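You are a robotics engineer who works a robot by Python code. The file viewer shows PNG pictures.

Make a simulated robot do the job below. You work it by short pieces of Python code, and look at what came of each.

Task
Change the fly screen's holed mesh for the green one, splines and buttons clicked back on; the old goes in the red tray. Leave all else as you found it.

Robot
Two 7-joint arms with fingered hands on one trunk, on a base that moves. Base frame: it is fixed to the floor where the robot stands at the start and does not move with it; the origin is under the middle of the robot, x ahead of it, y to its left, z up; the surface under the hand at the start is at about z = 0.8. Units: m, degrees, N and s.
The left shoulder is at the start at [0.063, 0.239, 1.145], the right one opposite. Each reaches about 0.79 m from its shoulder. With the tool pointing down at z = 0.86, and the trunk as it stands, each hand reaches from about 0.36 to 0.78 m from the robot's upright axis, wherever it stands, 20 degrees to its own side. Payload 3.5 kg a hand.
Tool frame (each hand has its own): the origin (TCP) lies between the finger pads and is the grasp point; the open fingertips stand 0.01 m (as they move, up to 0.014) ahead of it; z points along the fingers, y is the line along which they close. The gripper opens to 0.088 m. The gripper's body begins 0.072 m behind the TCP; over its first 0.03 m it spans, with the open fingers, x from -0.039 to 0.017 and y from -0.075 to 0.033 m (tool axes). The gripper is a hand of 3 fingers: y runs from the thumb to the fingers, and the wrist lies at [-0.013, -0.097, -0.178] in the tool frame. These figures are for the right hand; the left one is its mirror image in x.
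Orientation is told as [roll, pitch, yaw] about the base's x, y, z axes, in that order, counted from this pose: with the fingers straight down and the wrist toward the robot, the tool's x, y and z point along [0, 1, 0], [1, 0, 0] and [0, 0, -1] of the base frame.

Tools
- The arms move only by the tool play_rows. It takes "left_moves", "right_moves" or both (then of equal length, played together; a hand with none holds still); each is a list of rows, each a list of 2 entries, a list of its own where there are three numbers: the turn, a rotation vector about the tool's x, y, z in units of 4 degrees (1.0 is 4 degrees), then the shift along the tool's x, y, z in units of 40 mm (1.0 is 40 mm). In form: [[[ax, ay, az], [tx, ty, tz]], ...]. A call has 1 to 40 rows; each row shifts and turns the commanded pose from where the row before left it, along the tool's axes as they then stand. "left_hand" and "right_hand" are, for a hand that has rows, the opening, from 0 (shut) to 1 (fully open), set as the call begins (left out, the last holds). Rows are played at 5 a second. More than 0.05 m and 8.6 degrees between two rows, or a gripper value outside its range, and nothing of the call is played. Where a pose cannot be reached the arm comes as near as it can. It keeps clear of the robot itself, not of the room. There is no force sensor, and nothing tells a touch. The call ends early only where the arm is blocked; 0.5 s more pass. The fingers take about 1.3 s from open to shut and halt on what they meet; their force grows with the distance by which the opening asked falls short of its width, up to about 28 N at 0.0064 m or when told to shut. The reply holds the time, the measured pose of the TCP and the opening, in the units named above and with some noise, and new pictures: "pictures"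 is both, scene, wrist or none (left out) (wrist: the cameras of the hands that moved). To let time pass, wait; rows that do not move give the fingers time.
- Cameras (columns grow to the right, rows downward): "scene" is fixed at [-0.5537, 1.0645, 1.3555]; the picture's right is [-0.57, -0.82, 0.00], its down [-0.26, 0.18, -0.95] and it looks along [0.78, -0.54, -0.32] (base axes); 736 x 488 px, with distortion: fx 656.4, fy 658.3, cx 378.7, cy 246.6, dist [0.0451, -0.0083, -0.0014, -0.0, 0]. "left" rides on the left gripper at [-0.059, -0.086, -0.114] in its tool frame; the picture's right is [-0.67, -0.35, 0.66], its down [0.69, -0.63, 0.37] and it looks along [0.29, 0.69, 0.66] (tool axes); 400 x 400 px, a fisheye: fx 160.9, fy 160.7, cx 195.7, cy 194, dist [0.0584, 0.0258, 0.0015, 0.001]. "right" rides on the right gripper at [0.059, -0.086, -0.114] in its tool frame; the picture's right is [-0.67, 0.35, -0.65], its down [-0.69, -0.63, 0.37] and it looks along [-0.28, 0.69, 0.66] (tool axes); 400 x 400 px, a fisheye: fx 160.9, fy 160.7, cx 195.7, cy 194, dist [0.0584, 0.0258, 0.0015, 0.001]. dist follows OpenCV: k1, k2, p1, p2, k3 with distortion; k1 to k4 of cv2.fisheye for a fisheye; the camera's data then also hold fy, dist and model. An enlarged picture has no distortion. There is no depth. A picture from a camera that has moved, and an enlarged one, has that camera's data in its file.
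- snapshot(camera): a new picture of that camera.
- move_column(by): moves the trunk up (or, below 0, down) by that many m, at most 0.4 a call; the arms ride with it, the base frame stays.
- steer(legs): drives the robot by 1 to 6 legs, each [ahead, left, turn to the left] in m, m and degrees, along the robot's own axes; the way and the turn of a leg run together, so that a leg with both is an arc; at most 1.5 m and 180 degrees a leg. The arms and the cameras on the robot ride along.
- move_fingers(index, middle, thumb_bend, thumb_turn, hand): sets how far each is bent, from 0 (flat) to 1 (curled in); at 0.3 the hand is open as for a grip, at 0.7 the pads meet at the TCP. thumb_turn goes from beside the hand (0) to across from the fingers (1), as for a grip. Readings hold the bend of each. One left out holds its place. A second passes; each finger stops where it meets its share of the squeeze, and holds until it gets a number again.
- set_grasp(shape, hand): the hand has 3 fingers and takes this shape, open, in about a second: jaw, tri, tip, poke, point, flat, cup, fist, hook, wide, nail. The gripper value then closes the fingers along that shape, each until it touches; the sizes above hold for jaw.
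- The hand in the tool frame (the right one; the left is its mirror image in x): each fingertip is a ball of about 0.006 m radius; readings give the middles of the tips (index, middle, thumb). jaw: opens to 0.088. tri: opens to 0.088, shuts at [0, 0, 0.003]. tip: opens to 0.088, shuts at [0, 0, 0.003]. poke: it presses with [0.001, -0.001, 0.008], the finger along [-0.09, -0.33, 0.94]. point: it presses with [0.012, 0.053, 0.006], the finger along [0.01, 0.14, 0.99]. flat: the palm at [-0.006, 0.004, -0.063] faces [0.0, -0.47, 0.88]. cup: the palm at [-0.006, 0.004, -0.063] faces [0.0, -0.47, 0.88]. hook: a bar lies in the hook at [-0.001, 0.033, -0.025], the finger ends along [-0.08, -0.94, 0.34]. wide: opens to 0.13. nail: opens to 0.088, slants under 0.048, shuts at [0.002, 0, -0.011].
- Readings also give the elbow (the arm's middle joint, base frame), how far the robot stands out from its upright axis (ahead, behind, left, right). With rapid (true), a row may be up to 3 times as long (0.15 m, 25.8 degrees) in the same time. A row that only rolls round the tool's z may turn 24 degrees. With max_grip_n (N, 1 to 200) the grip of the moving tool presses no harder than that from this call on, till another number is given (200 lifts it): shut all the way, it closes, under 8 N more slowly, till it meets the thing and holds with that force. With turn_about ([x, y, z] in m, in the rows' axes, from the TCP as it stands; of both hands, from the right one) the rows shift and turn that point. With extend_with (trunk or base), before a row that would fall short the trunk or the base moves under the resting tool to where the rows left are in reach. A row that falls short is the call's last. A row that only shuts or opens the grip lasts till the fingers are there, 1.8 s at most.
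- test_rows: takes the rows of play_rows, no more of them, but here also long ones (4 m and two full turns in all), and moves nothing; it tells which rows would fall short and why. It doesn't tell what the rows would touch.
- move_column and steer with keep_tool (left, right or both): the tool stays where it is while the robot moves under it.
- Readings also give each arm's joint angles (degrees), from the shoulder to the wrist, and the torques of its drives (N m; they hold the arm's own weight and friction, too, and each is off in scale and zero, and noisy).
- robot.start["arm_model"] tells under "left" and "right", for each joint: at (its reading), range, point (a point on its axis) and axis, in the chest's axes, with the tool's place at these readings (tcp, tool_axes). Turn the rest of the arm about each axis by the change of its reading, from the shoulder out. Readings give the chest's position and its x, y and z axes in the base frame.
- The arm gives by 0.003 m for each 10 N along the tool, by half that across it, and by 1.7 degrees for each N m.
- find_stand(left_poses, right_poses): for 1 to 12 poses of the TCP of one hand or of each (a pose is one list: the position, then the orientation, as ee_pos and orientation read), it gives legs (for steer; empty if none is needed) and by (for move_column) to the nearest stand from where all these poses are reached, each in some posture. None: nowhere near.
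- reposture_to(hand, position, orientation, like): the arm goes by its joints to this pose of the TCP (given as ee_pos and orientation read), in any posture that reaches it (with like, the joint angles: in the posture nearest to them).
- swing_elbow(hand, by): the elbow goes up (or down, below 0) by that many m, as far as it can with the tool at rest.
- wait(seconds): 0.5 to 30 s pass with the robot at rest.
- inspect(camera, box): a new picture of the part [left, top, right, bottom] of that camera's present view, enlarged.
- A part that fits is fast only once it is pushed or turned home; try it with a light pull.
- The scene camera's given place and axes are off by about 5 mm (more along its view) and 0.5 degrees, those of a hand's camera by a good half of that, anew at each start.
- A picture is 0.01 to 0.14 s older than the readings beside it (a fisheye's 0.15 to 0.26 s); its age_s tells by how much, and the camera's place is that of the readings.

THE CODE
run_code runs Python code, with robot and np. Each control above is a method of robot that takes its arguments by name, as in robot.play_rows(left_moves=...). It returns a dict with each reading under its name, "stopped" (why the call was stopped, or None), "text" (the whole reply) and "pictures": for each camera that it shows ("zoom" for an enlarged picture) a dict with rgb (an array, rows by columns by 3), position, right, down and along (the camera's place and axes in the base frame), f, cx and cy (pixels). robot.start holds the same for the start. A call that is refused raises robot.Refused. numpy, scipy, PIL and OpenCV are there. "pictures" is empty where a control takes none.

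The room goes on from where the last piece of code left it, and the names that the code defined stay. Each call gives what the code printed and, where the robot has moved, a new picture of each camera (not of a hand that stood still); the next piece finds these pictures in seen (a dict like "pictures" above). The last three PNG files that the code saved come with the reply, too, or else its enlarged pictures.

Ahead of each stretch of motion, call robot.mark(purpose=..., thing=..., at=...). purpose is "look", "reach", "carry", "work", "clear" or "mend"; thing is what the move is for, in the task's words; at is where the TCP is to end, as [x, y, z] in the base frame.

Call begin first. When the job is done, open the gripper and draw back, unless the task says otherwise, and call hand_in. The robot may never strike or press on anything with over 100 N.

Request:
begin()

```text
The code runs in /workdir/runs/start0.
time: 0.0
left_ee_pos: [0.4752, 0.2957, 0.9459]
left_orientation: [0.2, 0.0, 0.0]
left_width: 0.0877
left_shape: jaw
left_bend: [0.3, 0.3, 0.3, 0.97]
left_fingertips: [[-0.0053, 0.0491, 0.0024], [0.0095, 0.0498, 0.003], [0.0003, -0.0503, 0.0012]]
left_joint angles: [31.2, 74.1, -19.5, 124.8, 78.8, -89.3, 76.3]
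left_joint torques: [7.96, 8.96, 6.41, 1.08, -0.23, 0.13, 0.04]
left_elbow: [0.1674, 0.5137, 1.0735]
right_ee_pos: [0.4575, -0.0955, 1.0121]
right_orientation: [0.2, -0.1, -0.1]
right_width: 0.0873
right_shape: jaw
right_bend: [0.3, 0.3, 0.3, 0.97]
right_fingertips: [[0.0048, 0.0486, 0.0021], [-0.009, 0.0504, 0.0029], [-0.0003, -0.0502, 0.0008]]
right_joint angles: [119.8, 56.3, -100.8, 126.6, -137.0, 82.4, -101.0]
right_joint torques: [11.7, 1.96, 5.25, -2.17, -0.2, -0.11, 0.14]
right_elbow: [0.3182, -0.3554, 1.3006]
trunk travel left (down, up): [-0.225, 0.23]
robot x, y, heading: [-0.0008, -0.0002, -0.0]
stands out: [0.539, 0.231, 0.575, 0.442]
chest position: [0.0156, -0.0151, 1.1503]
chest axes: [[0.9898, 0.0017, -0.1426], [0.0, 0.9999, 0.0122], [0.1426, -0.0121, 0.9897]]
at 0 s; pictures: scene, right, left
```

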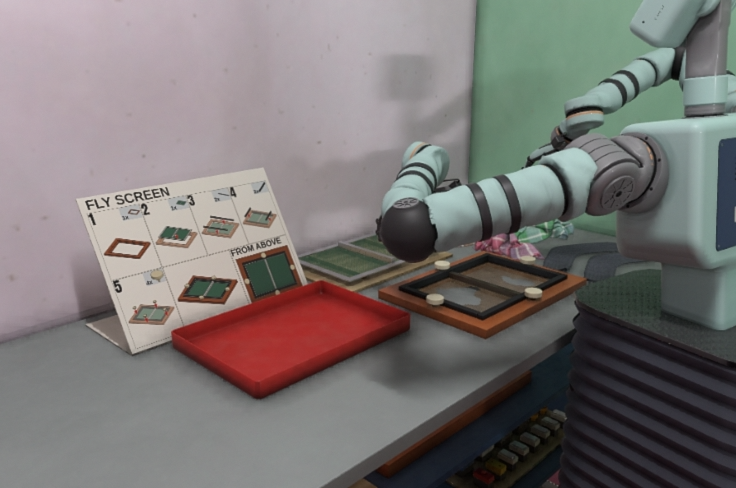

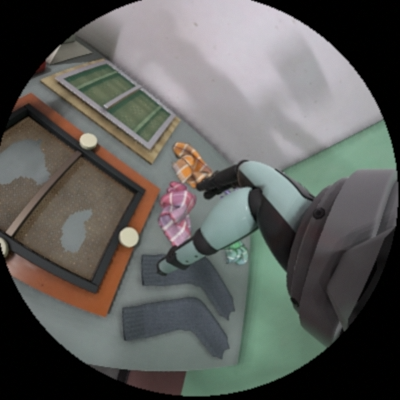

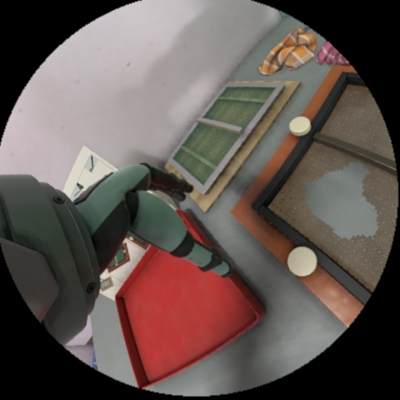

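```python
from PIL import Image
print(robot.start.keys())
print(robot.start['arm_model'])
def sv(p,name,scale=1):
    im=Image.fromarray(p['rgb'])
    if scale!=1: im=im.resize((int(im.width*scale),int(im.height*scale)),Image.LANCZOS)
    im.save(name)
r=robot.inspect(camera='scene',box=[70,160,310,360]); print(r['text']); z=r['pictures']['zoom']; print({k:v for k,v in z.items() if k!='rgb'}, z['rgb'].shape); sv(z,'a.png')
r=robot.inspect(camera='scene',box=[370,230,600,350]); sv(r['pictures']['zoom'],'b.png')
r=robot.inspect(camera='scene',box=[290,215,460,305]); sv(r['pictures']['zoom'],'c.png')
```

```text
dict_keys(['stopped', 'text', 'time', 'left_ee_pos', 'left_orientation', 'left_width', 'left_shape', 'left_bend', 'left_fingertips', 'left_joint angles', 'left_joint torques', 'left_elbow', 'right_ee_pos', 'right_orientation', 'right_width', 'right_shape', 'right_bend', 'right_fingertips', 'right_joint angles', 'right_joint torques', 'right_elbow', 'trunk travel left (down, up)', 'robot x, y, heading', 'stands out', 'chest position', 'chest axes', 'pictures', 'arm_model'])
{'left': {'at': [31.18, 74.05, -19.49, 124.79, 78.78, -89.29, 76.33], 'range': [[-66.0, 170.0], [-23.0, 147.0], [-147.0, 147.0], [2.0, 144.0], [-164.0, 164.0], [-164.0, 164.0], [-172.0, 172.0]], 'point': [[0.0371, 0.187, -0.0033], [0.0475, 0.2535, -0.0013], [0.0733, 0.338, -0.0203], [0.1609, 0.528, -0.0591], [0.2398, 0.4787, -0.0357], [0.3598, 0.3355, 0.0179], [0.3991, 0.3346, -0.0207]], 'axis': [[-0.0008, -0.9588, -0.2839], [0.8539, -0.1485, 0.4989], [-0.2852, -0.9352, 0.2098], [0.1255, -0.2535, -0.9592], [-0.6176, 0.7367, -0.2755], [-0.9472, -0.2068, -0.245], [-0.713, 0.0166, 0.701]], 'slides': [False, False, False, False, False, False, False], 'tcp': [0.4818, 0.3192, -0.1434], 'tool_axes': [[0.0032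, 0.9998, -0.0204], [0.9891, -0.0001, 0.1475], [0.1475, -0.0207, -0.9889]]}, 'right': {'at': [119.8, 56.29, -100.8, 126.55, -137.0, 82.42, -101.05], 'range': [[-66.0, 170.0], [-23.0, 147.0], [-147.0, 147.0], [2.0, 144.0], [-164.0, 164.0], [-164.0, 164.0], [-172.0, 172.0]], 'point': [[0.0365, -0.159, 0.0009], [0.0536, -0.2173, 0.0301], [0.1142, -0.2609, 0.0809], [0.2739, -0.3405, 0.1968], [0.3103, -0.2557, 0.1707], [0.3314, -0.0797, 0.0909], [0.3705, -0.0807, 0.0522]], 'axis': [[-0.0025, -0.9517, 0.3071], [0.4989, -0.2673, -0.8244], [0.6709, -0.483, 0.5627], [-0.3872, 0.4189, 0.8213], [0.1084, 0.9053, -0.4106], [-0.2412, 0.1462, -0.9594], [0.711, -0.0184, -0.7029]], 'slides': [False, False, False, False, False, False, False], 'tcp': [0.453, -0.071, -0.0713], 'tool_axes': [[0.0044, 0.9998, -0.0217], [0.9895, -0.0012, 0.1448], [0.1447, -0.0221, -0.9892]]}}
2.44 times; it has an f, cx and cy of its own
{'position': array([-0.5537,  1.0645,  1.3555]), 'right': array([-0.5701, -0.8216,  0.    ]), 'down': array([-0.2609,  0.181 , -0.9482]), 'along': array([ 0.7791, -0.5406, -0.3175]), 'f': 1603.6, 'cx': 825.3, 'cy': 210.4, 'age_s': 0.033} (486, 736, 3)
at 0 s; pictures: a.png, b.png, c.png
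```

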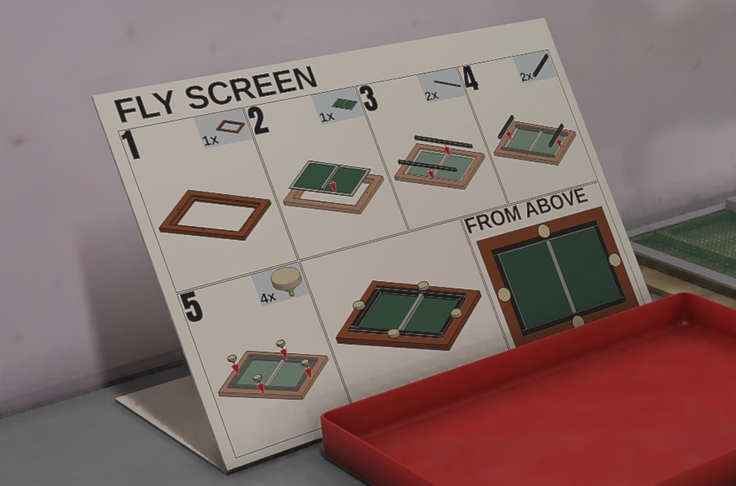

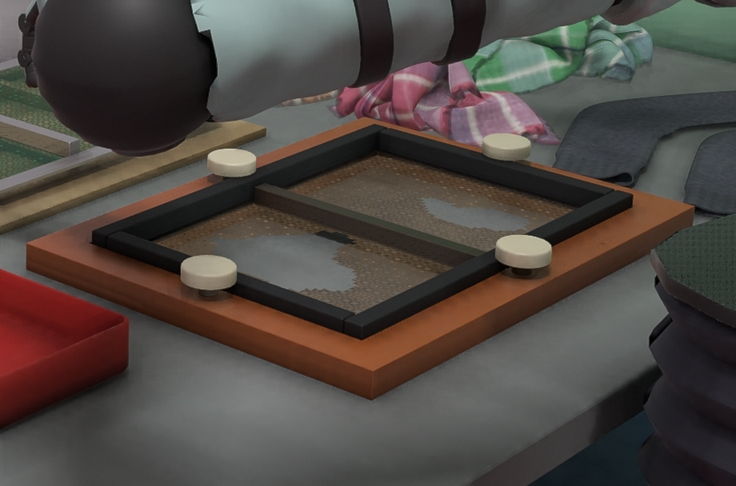

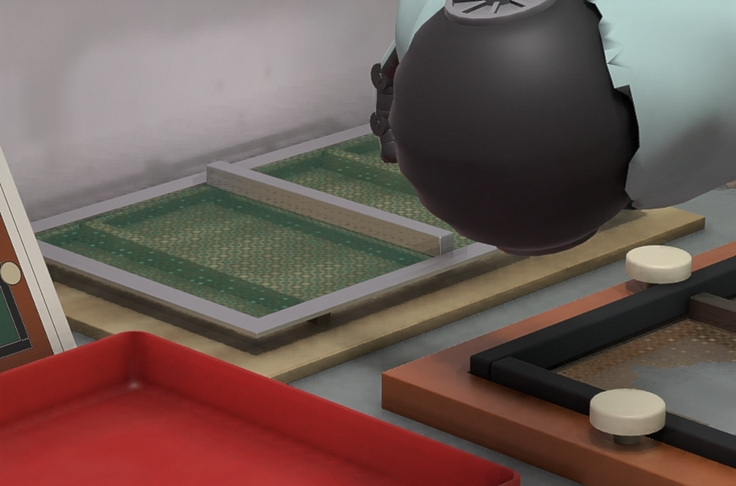

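```python
r=robot.inspect(camera='scene',box=[170,175,290,255]); sv(r['pictures']['zoom'],'a.png')
r=robot.inspect(camera='scene',box=[105,260,225,340]); sv(r['pictures']['zoom'],'b.png')
r=robot.inspect(camera='scene',box=[200,230,320,310]); sv(r['pictures']['zoom'],'c.png')
```

```text
at 0 s; pictures: a.png, b.png, c.png
```

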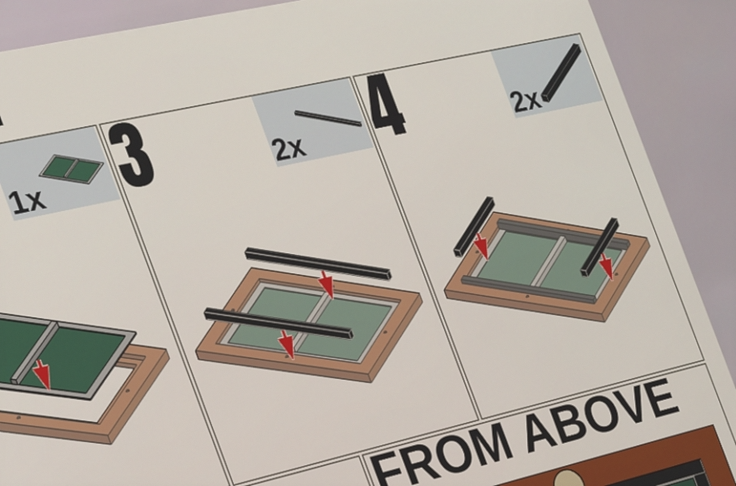

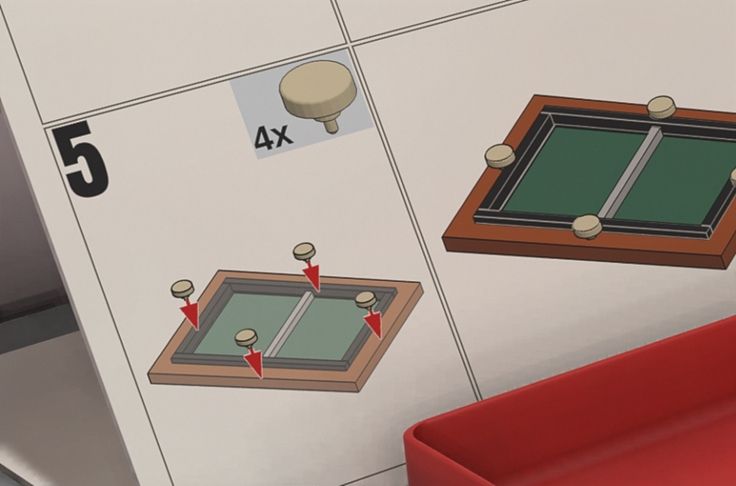

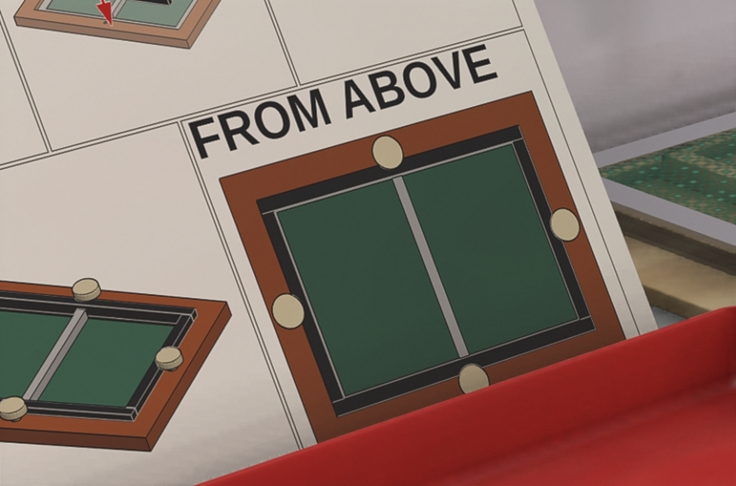

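```python
r=robot.inspect(camera='left',box=[220,60,400,330]); sv(r['pictures']['zoom'],'a.png'); zl=r['pictures']['zoom']; print(r['text'],{k:v for k,v in zl.items() if k!='rgb'}, zl['rgb'].shape)
r=robot.inspect(camera='right',box=[0,90,170,320]); sv(r['pictures']['zoom'],'b.png'); zr=r['pictures']['zoom']; print(r['text'],{k:v for k,v in zr.items() if k!='rgb'})
r=robot.inspect(camera='left',box=[160,70,310,220]); sv(r['pictures']['zoom'],'c.png'); zl2=r['pictures']['zoom']
print({k:v for k,v in robot.start['pictures']['left'].items() if k!='rgb'})
```

```text
0.58 times; it has an f, cx and cy of its own {'position': array([0.3893, 0.2373, 1.0597]), 'right': array([-0.3463, -0.6674, -0.6593]), 'down': array([-0.6289,  0.6866, -0.3648]), 'along': array([ 0.696 ,  0.2883, -0.6575]), 'f': 93.2, 'cx': 199.8, 'cy': 199.8, 'age_s': 0.239} (400, 400, 3)
0.58 times; it has an f, cx and cy of its own {'position': array([ 0.3706, -0.038 ,  1.1264]), 'right': array([ 0.3472, -0.6722,  0.654 ]), 'down': array([-0.6312, -0.6833, -0.3671]), 'along': array([ 0.6936, -0.2854, -0.6614]), 'f': 93.2, 'cx': 199.8, 'cy': 199.8, 'age_s': 0.197}
{'position': array([0.3893, 0.2373, 1.0597]), 'right': array([-0.3463, -0.6674, -0.6593]), 'down': array([-0.6289,  0.6866, -0.3648]), 'along': array([ 0.696 ,  0.2883, -0.6575]), 'f': 160.9, 'cx': 195.7, 'cy': 194.0, 'fy': 160.7, 'dist': array([0.0584, 0.0258, 0.0015, 0.001 ]), 'model': 'fisheye', 'age_s': 0.239}
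at 0 s; pictures: a.png, b.png, c.png
```

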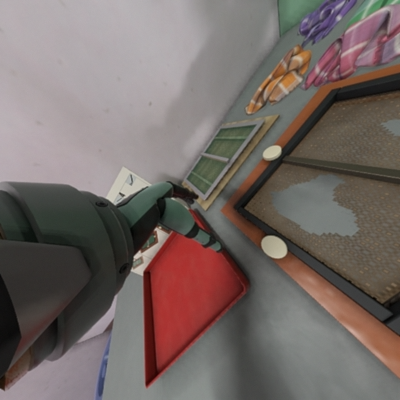

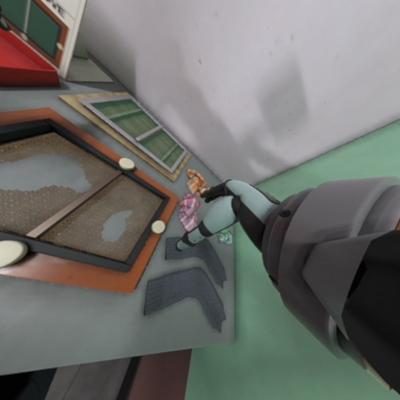

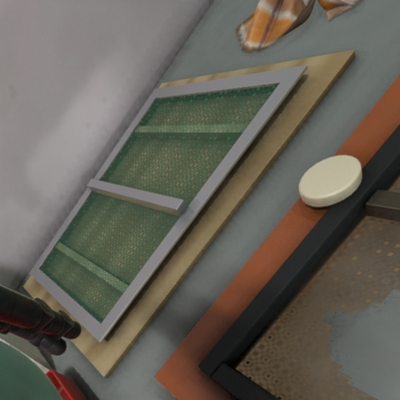

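```python
import cv2
from scipy.spatial.transform import Rotation as Rot
np.set_printoptions(precision=4,suppress=True,linewidth=150)
def axes(p): return np.array([p['right'],p['down'],p['along']],float)
def Kmat(p): return np.array([[p['f'],0,p['cx']],[0,p.get('fy',p['f']),p['cy']],[0,0,1.]])
def ray(p,u,v):
    pt=np.array([[[u,v]]],float)
    if 'dist' in p and p.get('model')=='fisheye':
        x=(u-p['cx'])/p['f']; y=(v-p['cy'])/p['fy']; rd=np.hypot(x,y); th=rd; k=p['dist']
        for _ in range(30):
            f=th*(1+k[0]*th**2+k[1]*th**4+k[2]*th**6+k[3]*th**8)-rd
            df=1+3*k[0]*th**2+5*k[1]*th**4+7*k[2]*th**6+9*k[3]*th**8
            th-=f/df
        d=np.array([np.sin(th)*x/max(rd,1e-9),np.sin(th)*y/max(rd,1e-9),np.cos(th)])
    elif 'dist' in p:
        x,y=cv2.undistortPoints(pt,Kmat(p),np.array(p['dist'],float))[0,0]; d=np.array([x,y,1])
    else:
        d=np.array([(u-p['cx'])/p['f'],(v-p['cy'])/p.get('fy',p['f']),1])
    d=axes(p).T@d
    return np.array(p['position'],float), d/np.linalg.norm(d)
def proj(p,P):
    P=np.atleast_2d(np.array(P,float)); c=(P-np.array(p['position']))@axes(p).T
    if 'dist' in p and p.get('model')=='fisheye':
        r=np.hypot(c[:,0],c[:,1]); th=np.arctan2(r,c[:,2]); k=p['dist']
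        td=th*(1+k[0]*th**2+k[1]*th**4+k[2]*th**6+k[3]*th**8)
        return np.stack([p['cx']+p['f']*td*c[:,0]/r,p['cy']+p['fy']*td*c[:,1]/r],1)
    if 'dist' in p:
        return cv2.projectPoints(c,np.zeros(3),np.zeros(3),Kmat(p),np.array(p['dist'],float))[0][:,0]
    return np.stack([p['cx']+p['f']*c[:,0]/c[:,2],p['cy']+p.get('fy',p['f'])*c[:,1]/c[:,2]],1)
def onz(p,u,v,z):
    o,d=ray(p,u,v); return o+d*(z-o[2])/d[2]
def tri(*obs):
    A=np.zeros((3,3));b=np.zeros(3);R=[]
    for p,u,v in obs:
        o,d=ray(p,u,v); M=np.eye(3)-np.outer(d,d); A+=M;b+=M@o;R.append((o,M))
    X=np.linalg.solve(A,b); return X,[round(float(np.linalg.norm(M@(X-o))),4) for o,M in R]
def zoom(cam,box,name=None,scale=1):
    z=robot.inspect(camera=cam,box=[int(round(b)) for b in box])['pictures']['zoom']
    if name: sv(z,name,scale)
    return z
S0=robot.start['pictures']['scene'];L0=robot.start['pictures']['left'];R0=robot.start['pictures']['right']
zs1=zoom('scene',[375,255,495,335],'a.png')
zs2=zoom('scene',[470,262,590,342],'b.png')
zs3=zoom('scene',[440,235,560,315],'c.png')
```

```text
at 0 s; pictures: a.png, b.png, c.png
```

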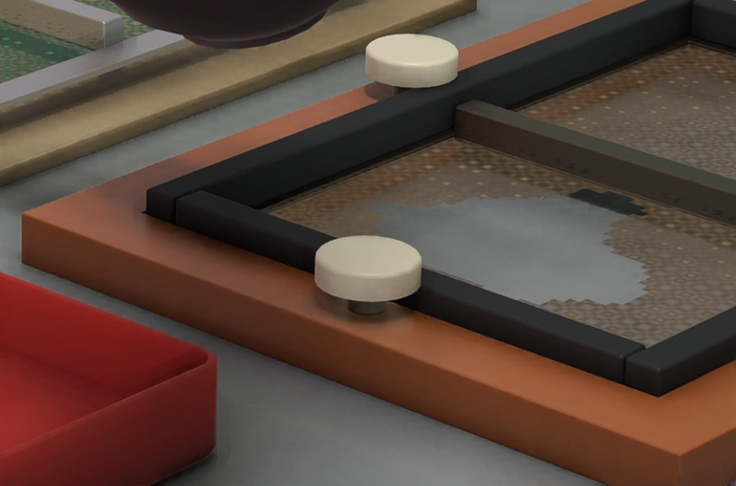

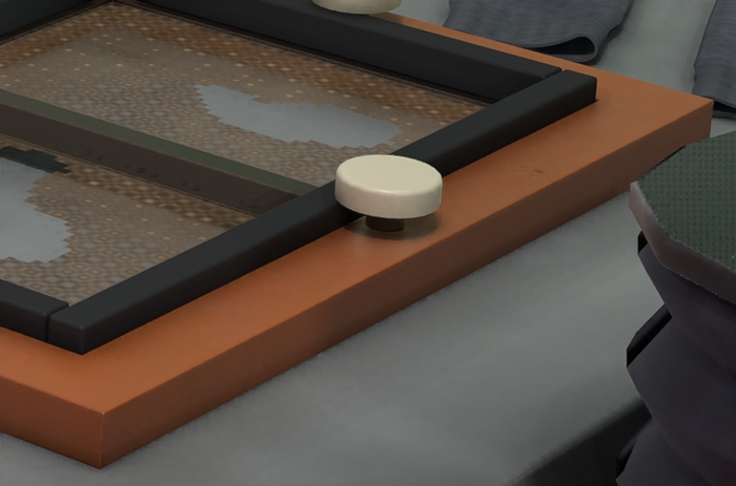

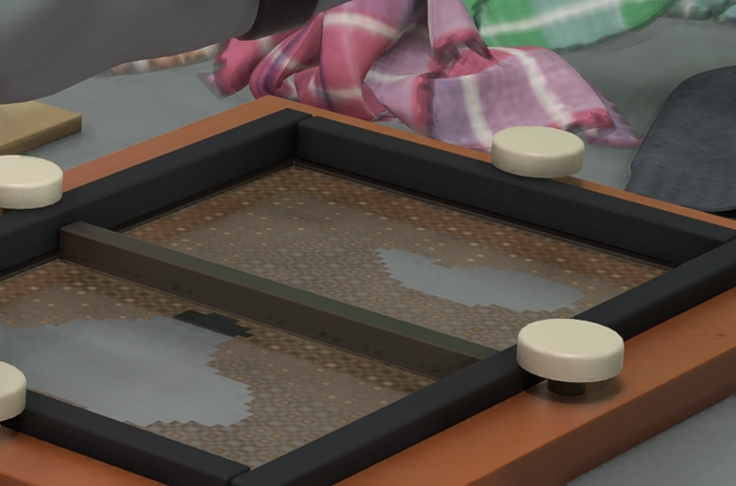

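```python
zl1=zoom('left',[222,185,322,285],'a.png',2)
zl2=zoom('left',[280,70,370,160],'b.png',2)
zl3=zoom('left',[270,230,370,330],'c.png',2)
for z in (zl1,zl2,zl3): print({k:v for k,v in z.items() if k!='rgb'})
```

```text
{'position': array([0.3893, 0.2373, 1.0597]), 'right': array([-0.3463, -0.6674, -0.6593]), 'down': array([-0.6289,  0.6866, -0.3648]), 'along': array([ 0.696 ,  0.2883, -0.6575]), 'f': 458.4, 'cx': -75.8, 'cy': 43.6, 'age_s': 0.239}
{'position': array([0.3893, 0.2373, 1.0597]), 'right': array([-0.3463, -0.6674, -0.6593]), 'down': array([-0.6289,  0.6866, -0.3648]), 'along': array([ 0.696 ,  0.2883, -0.6575]), 'f': 209.1, 'cx': -48.5, 'cy': 448.1, 'age_s': 0.239}
{'position': array([0.3893, 0.2373, 1.0597]), 'right': array([-0.3463, -0.6674, -0.6593]), 'down': array([-0.6289,  0.6866, -0.3648]), 'along': array([ 0.696 ,  0.2883, -0.6575]), 'f': 210.2, 'cx': -50.9, 'cy': -50.9, 'age_s': 0.239}
at 0 s; pictures: a.png, b.png, c.png
```

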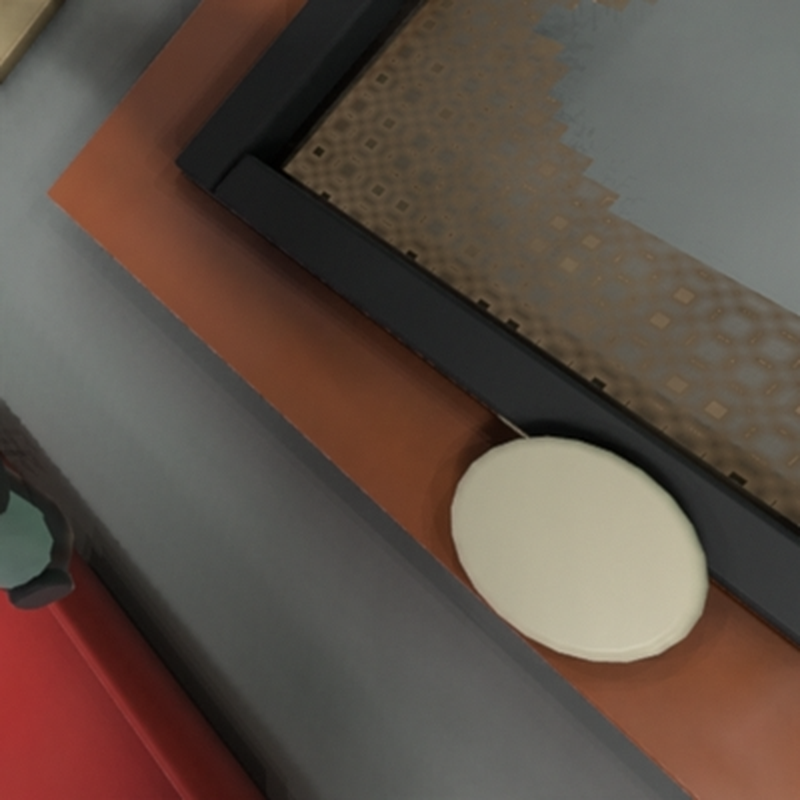

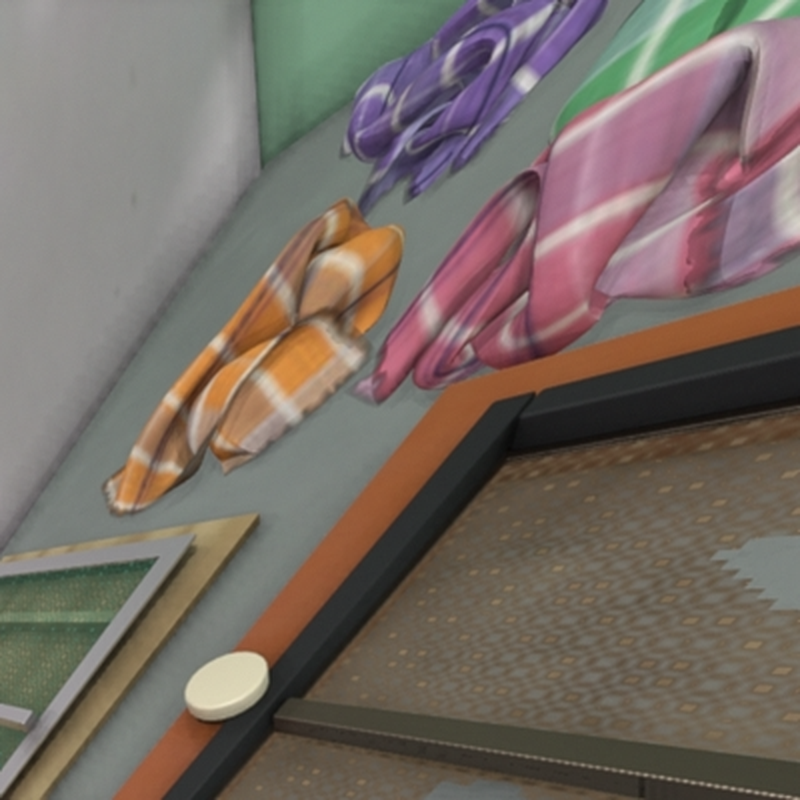

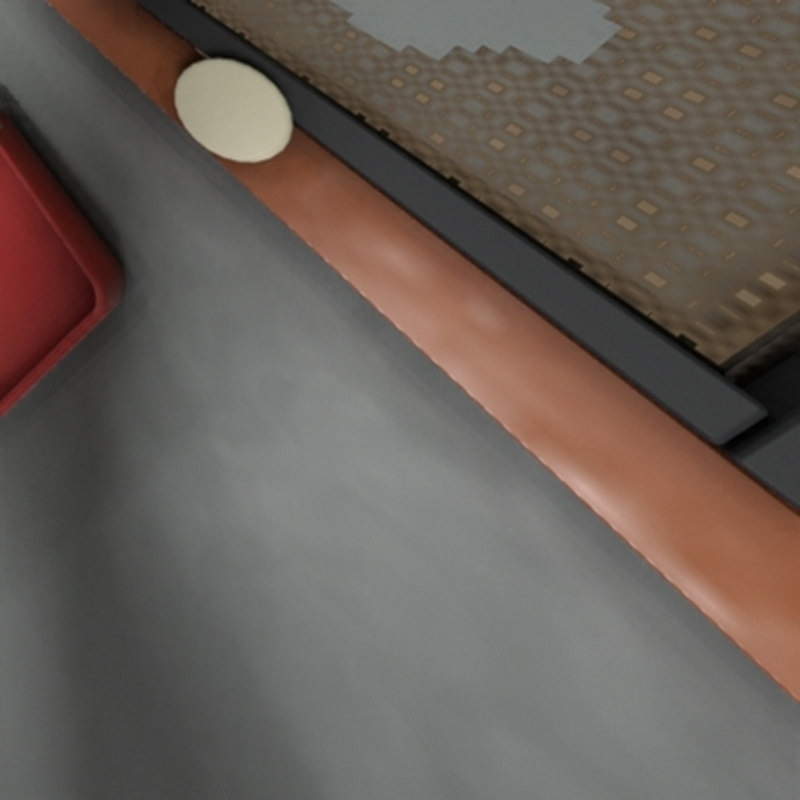

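```python
zr1=zoom('right',[70,115,170,215],'a.png',2)
zr2=zoom('right',[70,220,170,320],'b.png',2)
zr3=zoom('right',[0,80,100,180],'c.png',2)
for z in (zr1,zr2,zr3): print({k:v for k,v in z.items() if k!='rgb'})
```

```text
{'position': array([ 0.3706, -0.038 ,  1.1264]), 'right': array([ 0.3472, -0.6722,  0.654 ]), 'down': array([-0.6312, -0.6833, -0.3671]), 'along': array([ 0.6936, -0.2854, -0.6614]), 'f': 474.4, 'cx': 476.4, 'cy': 312.5, 'age_s': 0.197}
{'position': array([ 0.3706, -0.038 ,  1.1264]), 'right': array([ 0.3472, -0.6722,  0.654 ]), 'down': array([-0.6312, -0.6833, -0.3671]), 'along': array([ 0.6936, -0.2854, -0.6614]), 'f': 409.7, 'cx': 465.8, 'cy': -67.4, 'age_s': 0.197}
{'position': array([ 0.3706, -0.038 ,  1.1264]), 'right': array([ 0.3472, -0.6722,  0.654 ]), 'down': array([-0.6312, -0.6833, -0.3671]), 'along': array([ 0.6936, -0.2854, -0.6614]), 'f': 195.3, 'cx': 418.7, 'cy': 418.7, 'age_s': 0.197}
at 0 s; pictures: a.png, b.png, c.png
```

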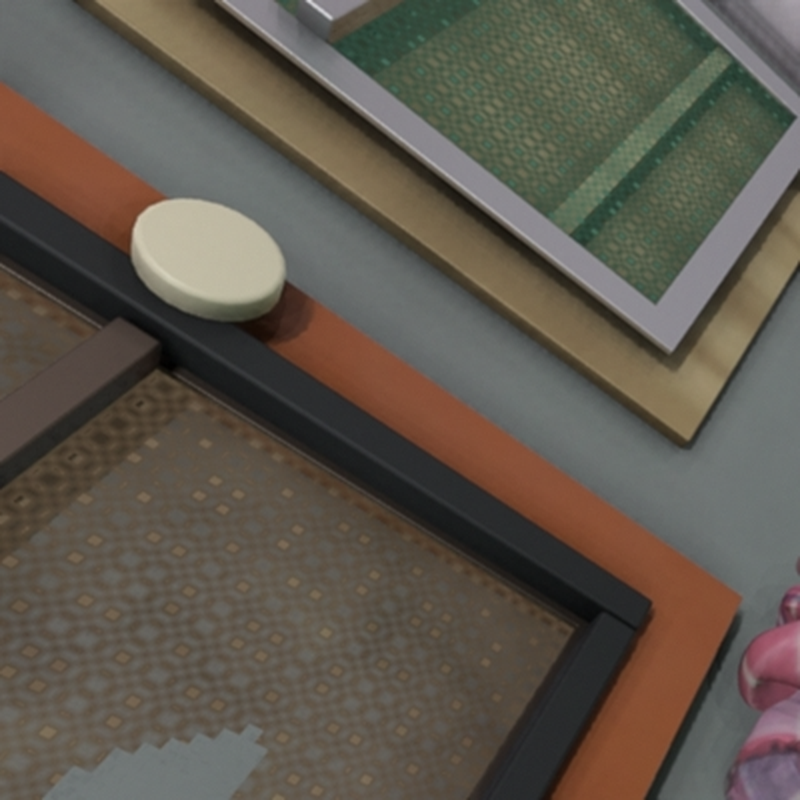

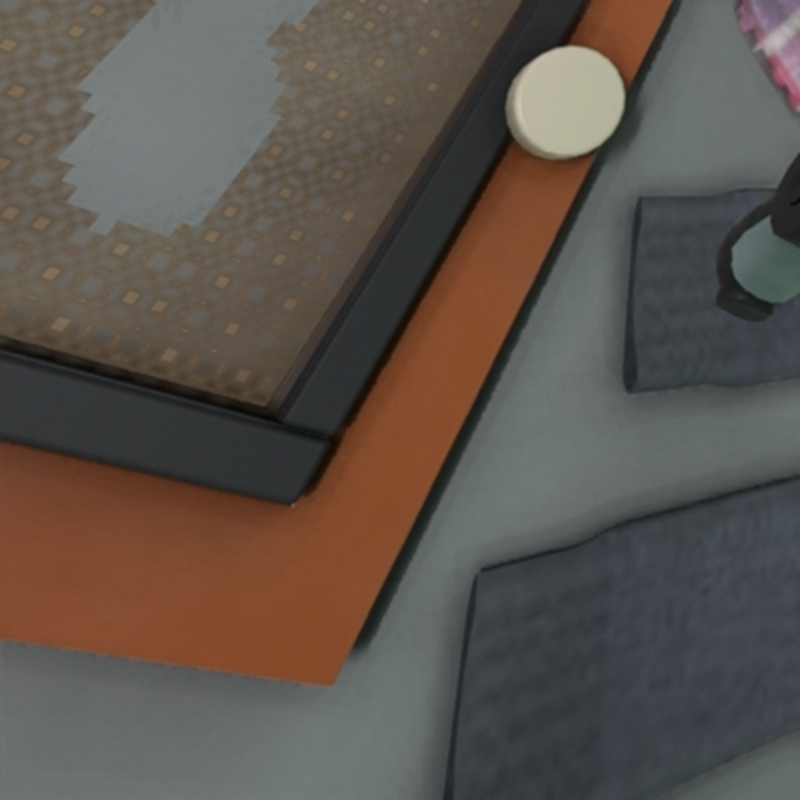

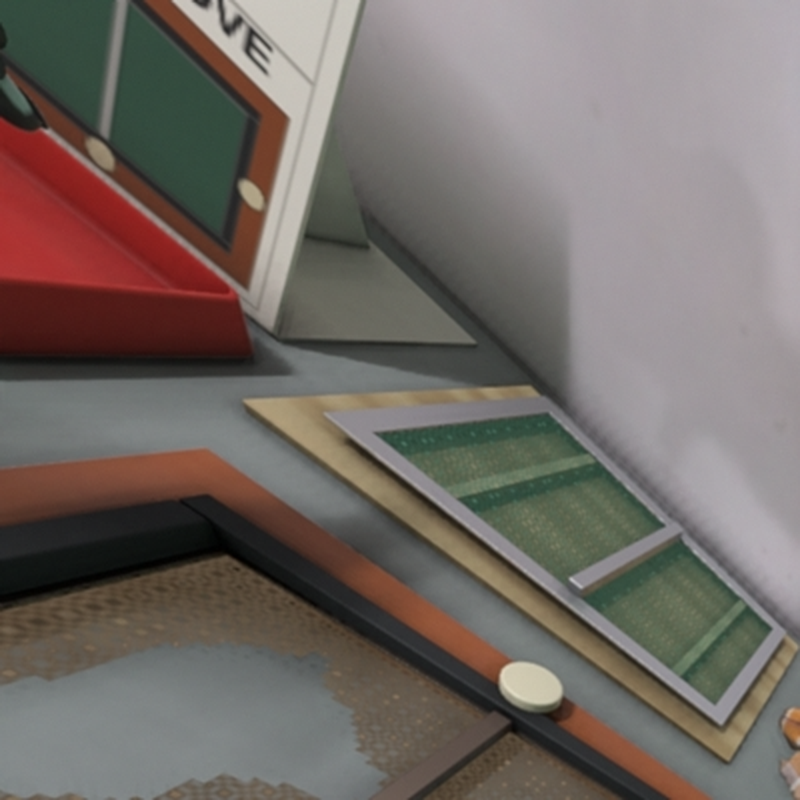

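```python
h=lambda u,v,s=2:((u+.5)/s-.5,(v+.5)/s-.5)
obs={
'FL':[(zs1,22,213),(zl1,*h(48,193)),(zr3,*h(207,449))],
'FR':[(zs3,270,96),(zl2,*h(442,391)),(zr1,*h(741,597))],
'NR':[(zs2,713,99),(zr2,*h(333,686))],
'bL':[(zs1,368,254),(zl1,*h(579,545))],
'bF':[(zs1,411,48),(zl2,*h(227,682)),(zr1,*h(209,251))],
'bR':[(zs3,538,141),(zr2,*h(570,100))],
'spFL':[(zs1,147,190),(zl1,*h(177,162)),(zr3,*h(209,495))],
'spFR':[(zs3,286,108),(zl2,*h(497,401)),(zr1,*h(651,603))],
'gNR':[(zl2,*h(194,535)),(zr1,*h(671,350)),(zr3,*h(722,723))],
'boardNR':[(zl2,*h(257,514)),(zr1,*h(688,443)),(zs3,81,114)],
}
for k,o in obs.items():
    print(k,tri(*o), tri(*o[1:]) if len(o)>2 else '')
```

```text
FL (array([0.5478, 0.3038, 0.8107]), [0.004, 0.0032, 0.0027]) (array([0.5457, 0.3009, 0.8176]), [0.0011, 0.0011])
FR (array([ 0.6244, -0.0863,  0.8062]), [0.0058, 0.006, 0.0026]) (array([ 0.6192, -0.0826,  0.816 ]), [0.001, 0.001])
NR (array([ 0.3324, -0.1368,  0.8063]), [0.0036, 0.0036]) 
bL (array([0.408 , 0.2548, 0.8275]), [0.0009, 0.0009]) 
bF (array([0.5629, 0.1064, 0.8295]), [0.0044, 0.0047, 0.0028]) (array([0.5592, 0.1057, 0.8374]), [0.0003, 0.0003])
bR (array([ 0.4749, -0.0905,  0.8222]), [0.0008, 0.0008]) 
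spFL (array([0.5221, 0.2662, 0.8192]), [0.0035, 0.0031, 0.0029]) (array([0.5201, 0.2638, 0.8261]), [0.0009, 0.0009])
spFR (array([ 0.5842, -0.0596,  0.8173]), [0.0059, 0.0066, 0.0021]) (array([ 0.5788, -0.0571,  0.8274]), [0.0005, 0.0005])
gNR (array([0.6864, 0.0085, 0.8216]), [0.0003, 0.0009, 0.0007]) (array([ 0.3706, -0.038 ,  1.1264]), [0.0, 0.0])
boardNR (array([ 0.677, -0.026,  0.795]), [0.006, 0.0027, 0.0058]) (array([ 0.678 , -0.0246,  0.7911]), [0.003, 0.003])
at 0 s; pictures: none, as the robot has not moved
```

```python
def ortho(p,z,xr,yr,res=0.001,grid=0.1):
    xs=np.arange(xr[1],xr[0],-res); ys=np.arange(yr[1],yr[0],-res)
    X,Y=np.meshgrid(xs,ys,indexing='ij'); P=np.stack([X.ravel(),Y.ravel(),np.full(X.size,z)],1)
    uv=proj(p,P).astype(np.float32).reshape(*X.shape,2)
    im=cv2.remap(p['rgb'],uv[...,0],uv[...,1],cv2.INTER_CUBIC)
    if grid:
        for x in np.arange(np.ceil(xr[0]/grid)*grid,xr[1],grid):
            r=int((xr[1]-x)/res); cv2.line(im,(0,r),(im.shape[1],r),(255,255,0),1); cv2.putText(im,'%.2f'%x,(2,r-2),0,.4,(255,255,255))
        for y in np.arange(np.ceil(yr[0]/grid)*grid,yr[1],grid):
            c=int((yr[1]-y)/res); cv2.line(im,(c,0),(c,im.shape[0]),(255,255,0),1); cv2.putText(im,'%.2f'%y,(c+2,12),0,.4,(255,255,255))
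    return im
for n,p in zip('abc',(S0,L0,R0)):
    Image.fromarray(ortho(p,0.797,(0.1,1.0),(-0.45,0.9),0.00125)).save(n+'.png')
```

```text
at 0 s; pictures: a.png, b.png, c.png
```

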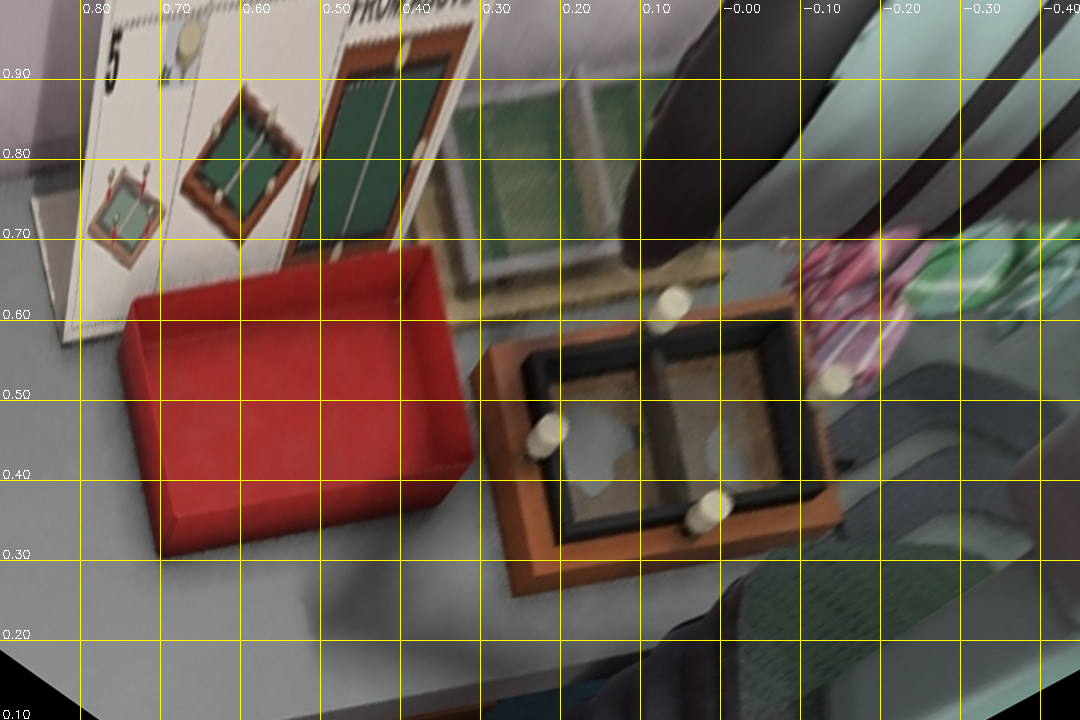

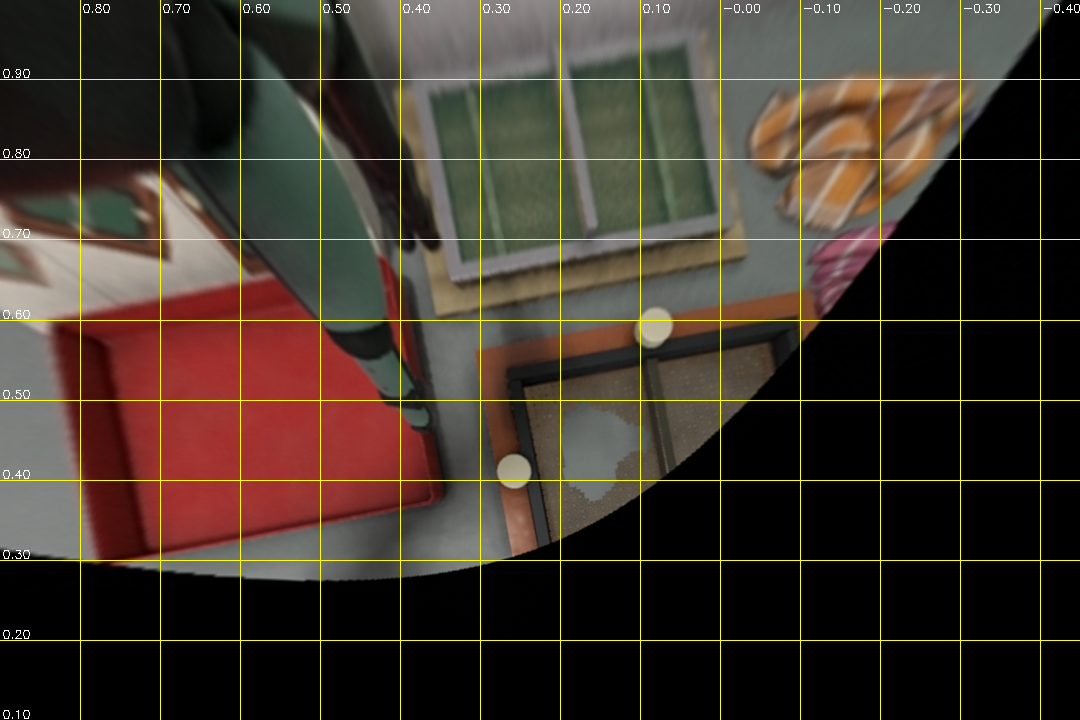

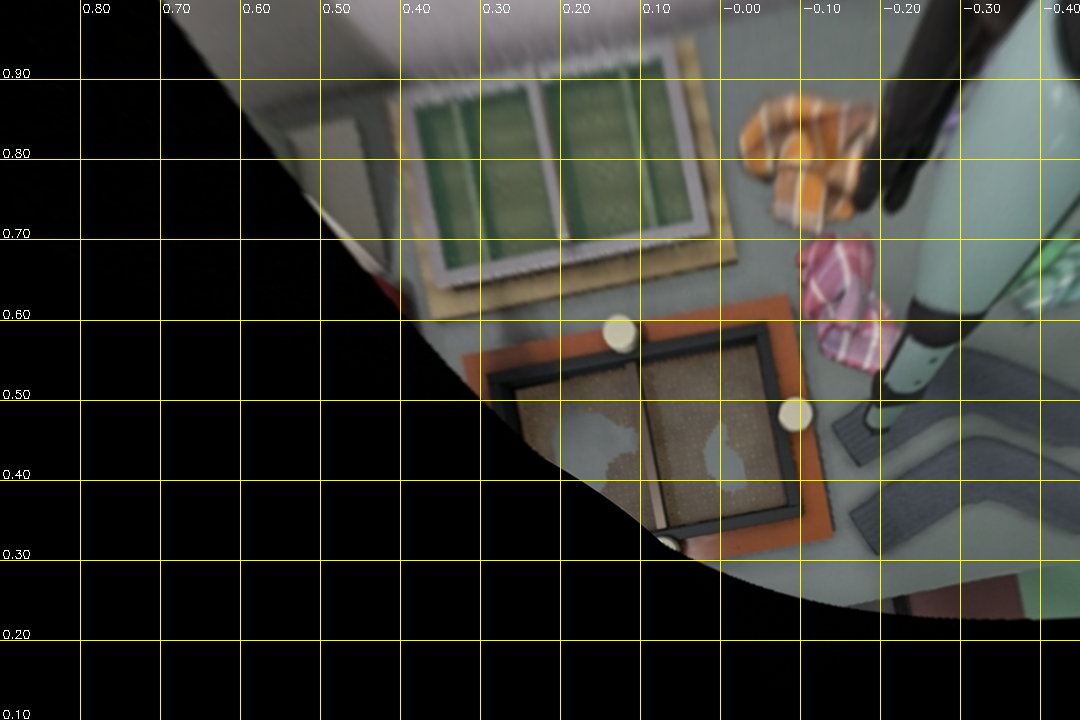

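```python
from scipy.optimize import least_squares
def corr(p,c):
    q=dict(p); A=axes(p); R=Rot.from_rotvec(c[:3]).as_matrix()
    A2=(A.T@R).T
    q['right'],q['down'],q['along']=A2; q['position']=np.array(p['position'])+A.T@c[3:6]
    return q
names=['x0','y0','yaw','A','B','a','b','w','z0','z1','z2','z3','ub','vb']
x_init=[0.44,0.08,0.19,0.15,0.197,0.118,0.163,0.015,0.796,0.816,0.826,0.837,0.13,0.175]
F=[]
def add(cam,p,lst,s=1,sig=1.5):
    for e,u,v in lst: F.append((cam,p,e,*(h(u,v,s)),sig))
add('scene',zs1,[('A,B,z1',22,213),('A,B,z0',22,262),('-A,B,z1',681,456),('a,b,z2',147,190),('a,b,z1',146,212),('-a,b,z2',660,371),('-a,b,z1',660,396),('-a+w,b,z2',626,359),('a-w,b,z2',176,199),('a-w,b-w,z2',205,191),('0,vb,z3',368,254),('ub,0,z3',411,48)])
add('scene',zs2,[('-A,B,z1',103,413),('-A,B,z0',101,467),('-A,-B,z1',713,99),('-a,b,z2',83,329),('-a,b,z1',83,354),('-a,-b,z2',596,77),('-a,-b,z1',596,100),('-ub,0,z3',388,174)])
add('scene',zs3,[('A,-B,z1',270,96),('a,-b,z2',286,108),('0,-vb,z3',538,141)])
add('left',zl1,[('A,B,z1',48,193),('a,b,z2',177,162),('a-w,b,z2',213,191),('a-w,b-w,z2',249,155),('0,vb,z3',577,543)],2,1.2)
add('left',zl2,[('A,-B,z1',442,391),('a,-b,z2',497,401),('a-w,-b,z2',535,393),('ub,0,z3',227,682)],2,1.2)
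add('left',zl3,[('-a+w,b,z2',722,445),('-a+w,b-w,z2',768,412)],2,2)
add('right',zr1,[('A,-B,z1',741,597),('a,-b,z2',651,603),('a-w,-b,z2',637,628),('a-w,-b+w,z2',603,611),('ub,0,z3',209,251)],2,1.2)
add('right',zr2,[('-A,-B,z1',333,686),('-a,-b,z2',293,502),('-a+w,-b,z2',331,437),('-a+w,-b+w,z2',281,420),('0,-vb,z3',570,100)],2,1.2)
add('right',zr3,[('A,B,z1',207,449),('a,b,z2',209,495),('ub,0,z3',531,684)],2,1.2)
def fw(M,u,v,z):
    c,s=np.cos(M['yaw']),np.sin(M['yaw']); return np.array([M['x0']+c*u-s*v,M['y0']+s*u+c*v,z])
def unpack(x):
    M=dict(zip(names,x)); n=len(names); C={'scene':x[n:n+6],'left':x[n+6:n+12],'right':x[n+12:n+18]}; return M,C
def res(x):
    M,C=unpack(x); r=[]
    for cam,p,e,u,v,sg in F:
        P=fw(M,*eval(e,{},M)); r+=list((proj(corr(p,C[cam]),P)[0]-[u,v])/sg)
    for k,(sa,st) in dict(scene=(.5,.005),left=(.3,.003),right=(.3,.003)).items():
        r+=list(C[k][:3]/np.radians(sa))+list(C[k][3:]/st)
    return np.array(r)
sol=least_squares(res,np.r_[x_init,np.zeros(18)],x_scale=0.001)
M,C=unpack(sol.x); cov=np.linalg.inv(sol.jac.T@sol.jac); sd=np.sqrt(np.diag(cov))
for n,s_ in zip(names,sd): print(n,round(M[n],4),'+-',round(s_,4))
print(np.degrees(M['yaw']))
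for k in C: print(k,np.degrees(C[k][:3]),C[k][3:])
print(np.round(sol.fun[:2*len(F)].reshape(-1,2),1).tolist())
```

```text
x0 0.4376 +- 0.0023
y0 0.0832 +- 0.0022
yaw 0.1845 +- 0.0027
A 0.144 +- 0.0006
B 0.1939 +- 0.0008
a 0.1123 +- 0.0005
b 0.1623 +- 0.0007
w 0.0137 +- 0.0002
z0 0.8006 +- 0.0024
z1 0.8193 +- 0.0024
z2 0.8282 +- 0.0024
z3 0.8386 +- 0.0023
ub 0.1229 +- 0.0006
vb 0.1728 +- 0.0008
10.570479440816522
scene [ 0.5398  0.1174 -0.0901] [0.0002 0.0026 0.0001]
left [-0.2214  0.3243  0.066 ] [-0.0004 -0.0006 -0.0007]
right [ 0.0315 -0.16    0.1051] [-0.0001 -0.0003  0.0002]
[[0.3, 0.1], [0.2, -0.5], [0.1, -0.1], [0.2, 0.0], [0.6, 0.7], [-0.2, -0.2], [-1.1, 0.1], [-0.7, -0.4], [-0.4, 0.6], [-2.4, -0.7], [1.5, 0.8], [1.5, 0.7], [1.0, 0.2], [0.3, 0.5], [0.2, 0.7], [0.1, -0.6], [-0.9, -0.3], [0.5, 0.5], [-0.9, -0.0], [0.5, -0.6], [-0.9, -1.2], [0.7, -0.2], [-0.2, -0.4], [0.2, 0.8], [-0.1, 0.7], [0.7, 0.7], [0.1, -1.2], [-1.3, -0.4], [2.0, -1.3], [-2.0, 1.5], [1.0, 0.2], [-0.8, -0.2], [-0.4, -0.0], [1.9, -0.8], [0.0, 0.2], [0.2, -0.3], [-0.7, 1.0], [-0.7, -1.0], [1.1, 0.4], [-0.2, -0.5], [0.9, 0.0], [0.6, 0.0], [-1.6, 1.0], [0.5, -0.9], [-0.2, 0.1], [-0.4, -0.2], [0.6, 0.0]]
at 0 s; pictures: none, as the robot has not moved
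```

```python
zs4=zoom('scene',[290,225,410,305],'a.png')
zl4=zoom('left',[160,120,250,210],'b.png',2)
zr4=zoom('right',[45,50,145,150],'c.png',2)
```

```text
at 0 s; pictures: a.png, b.png, c.png
```

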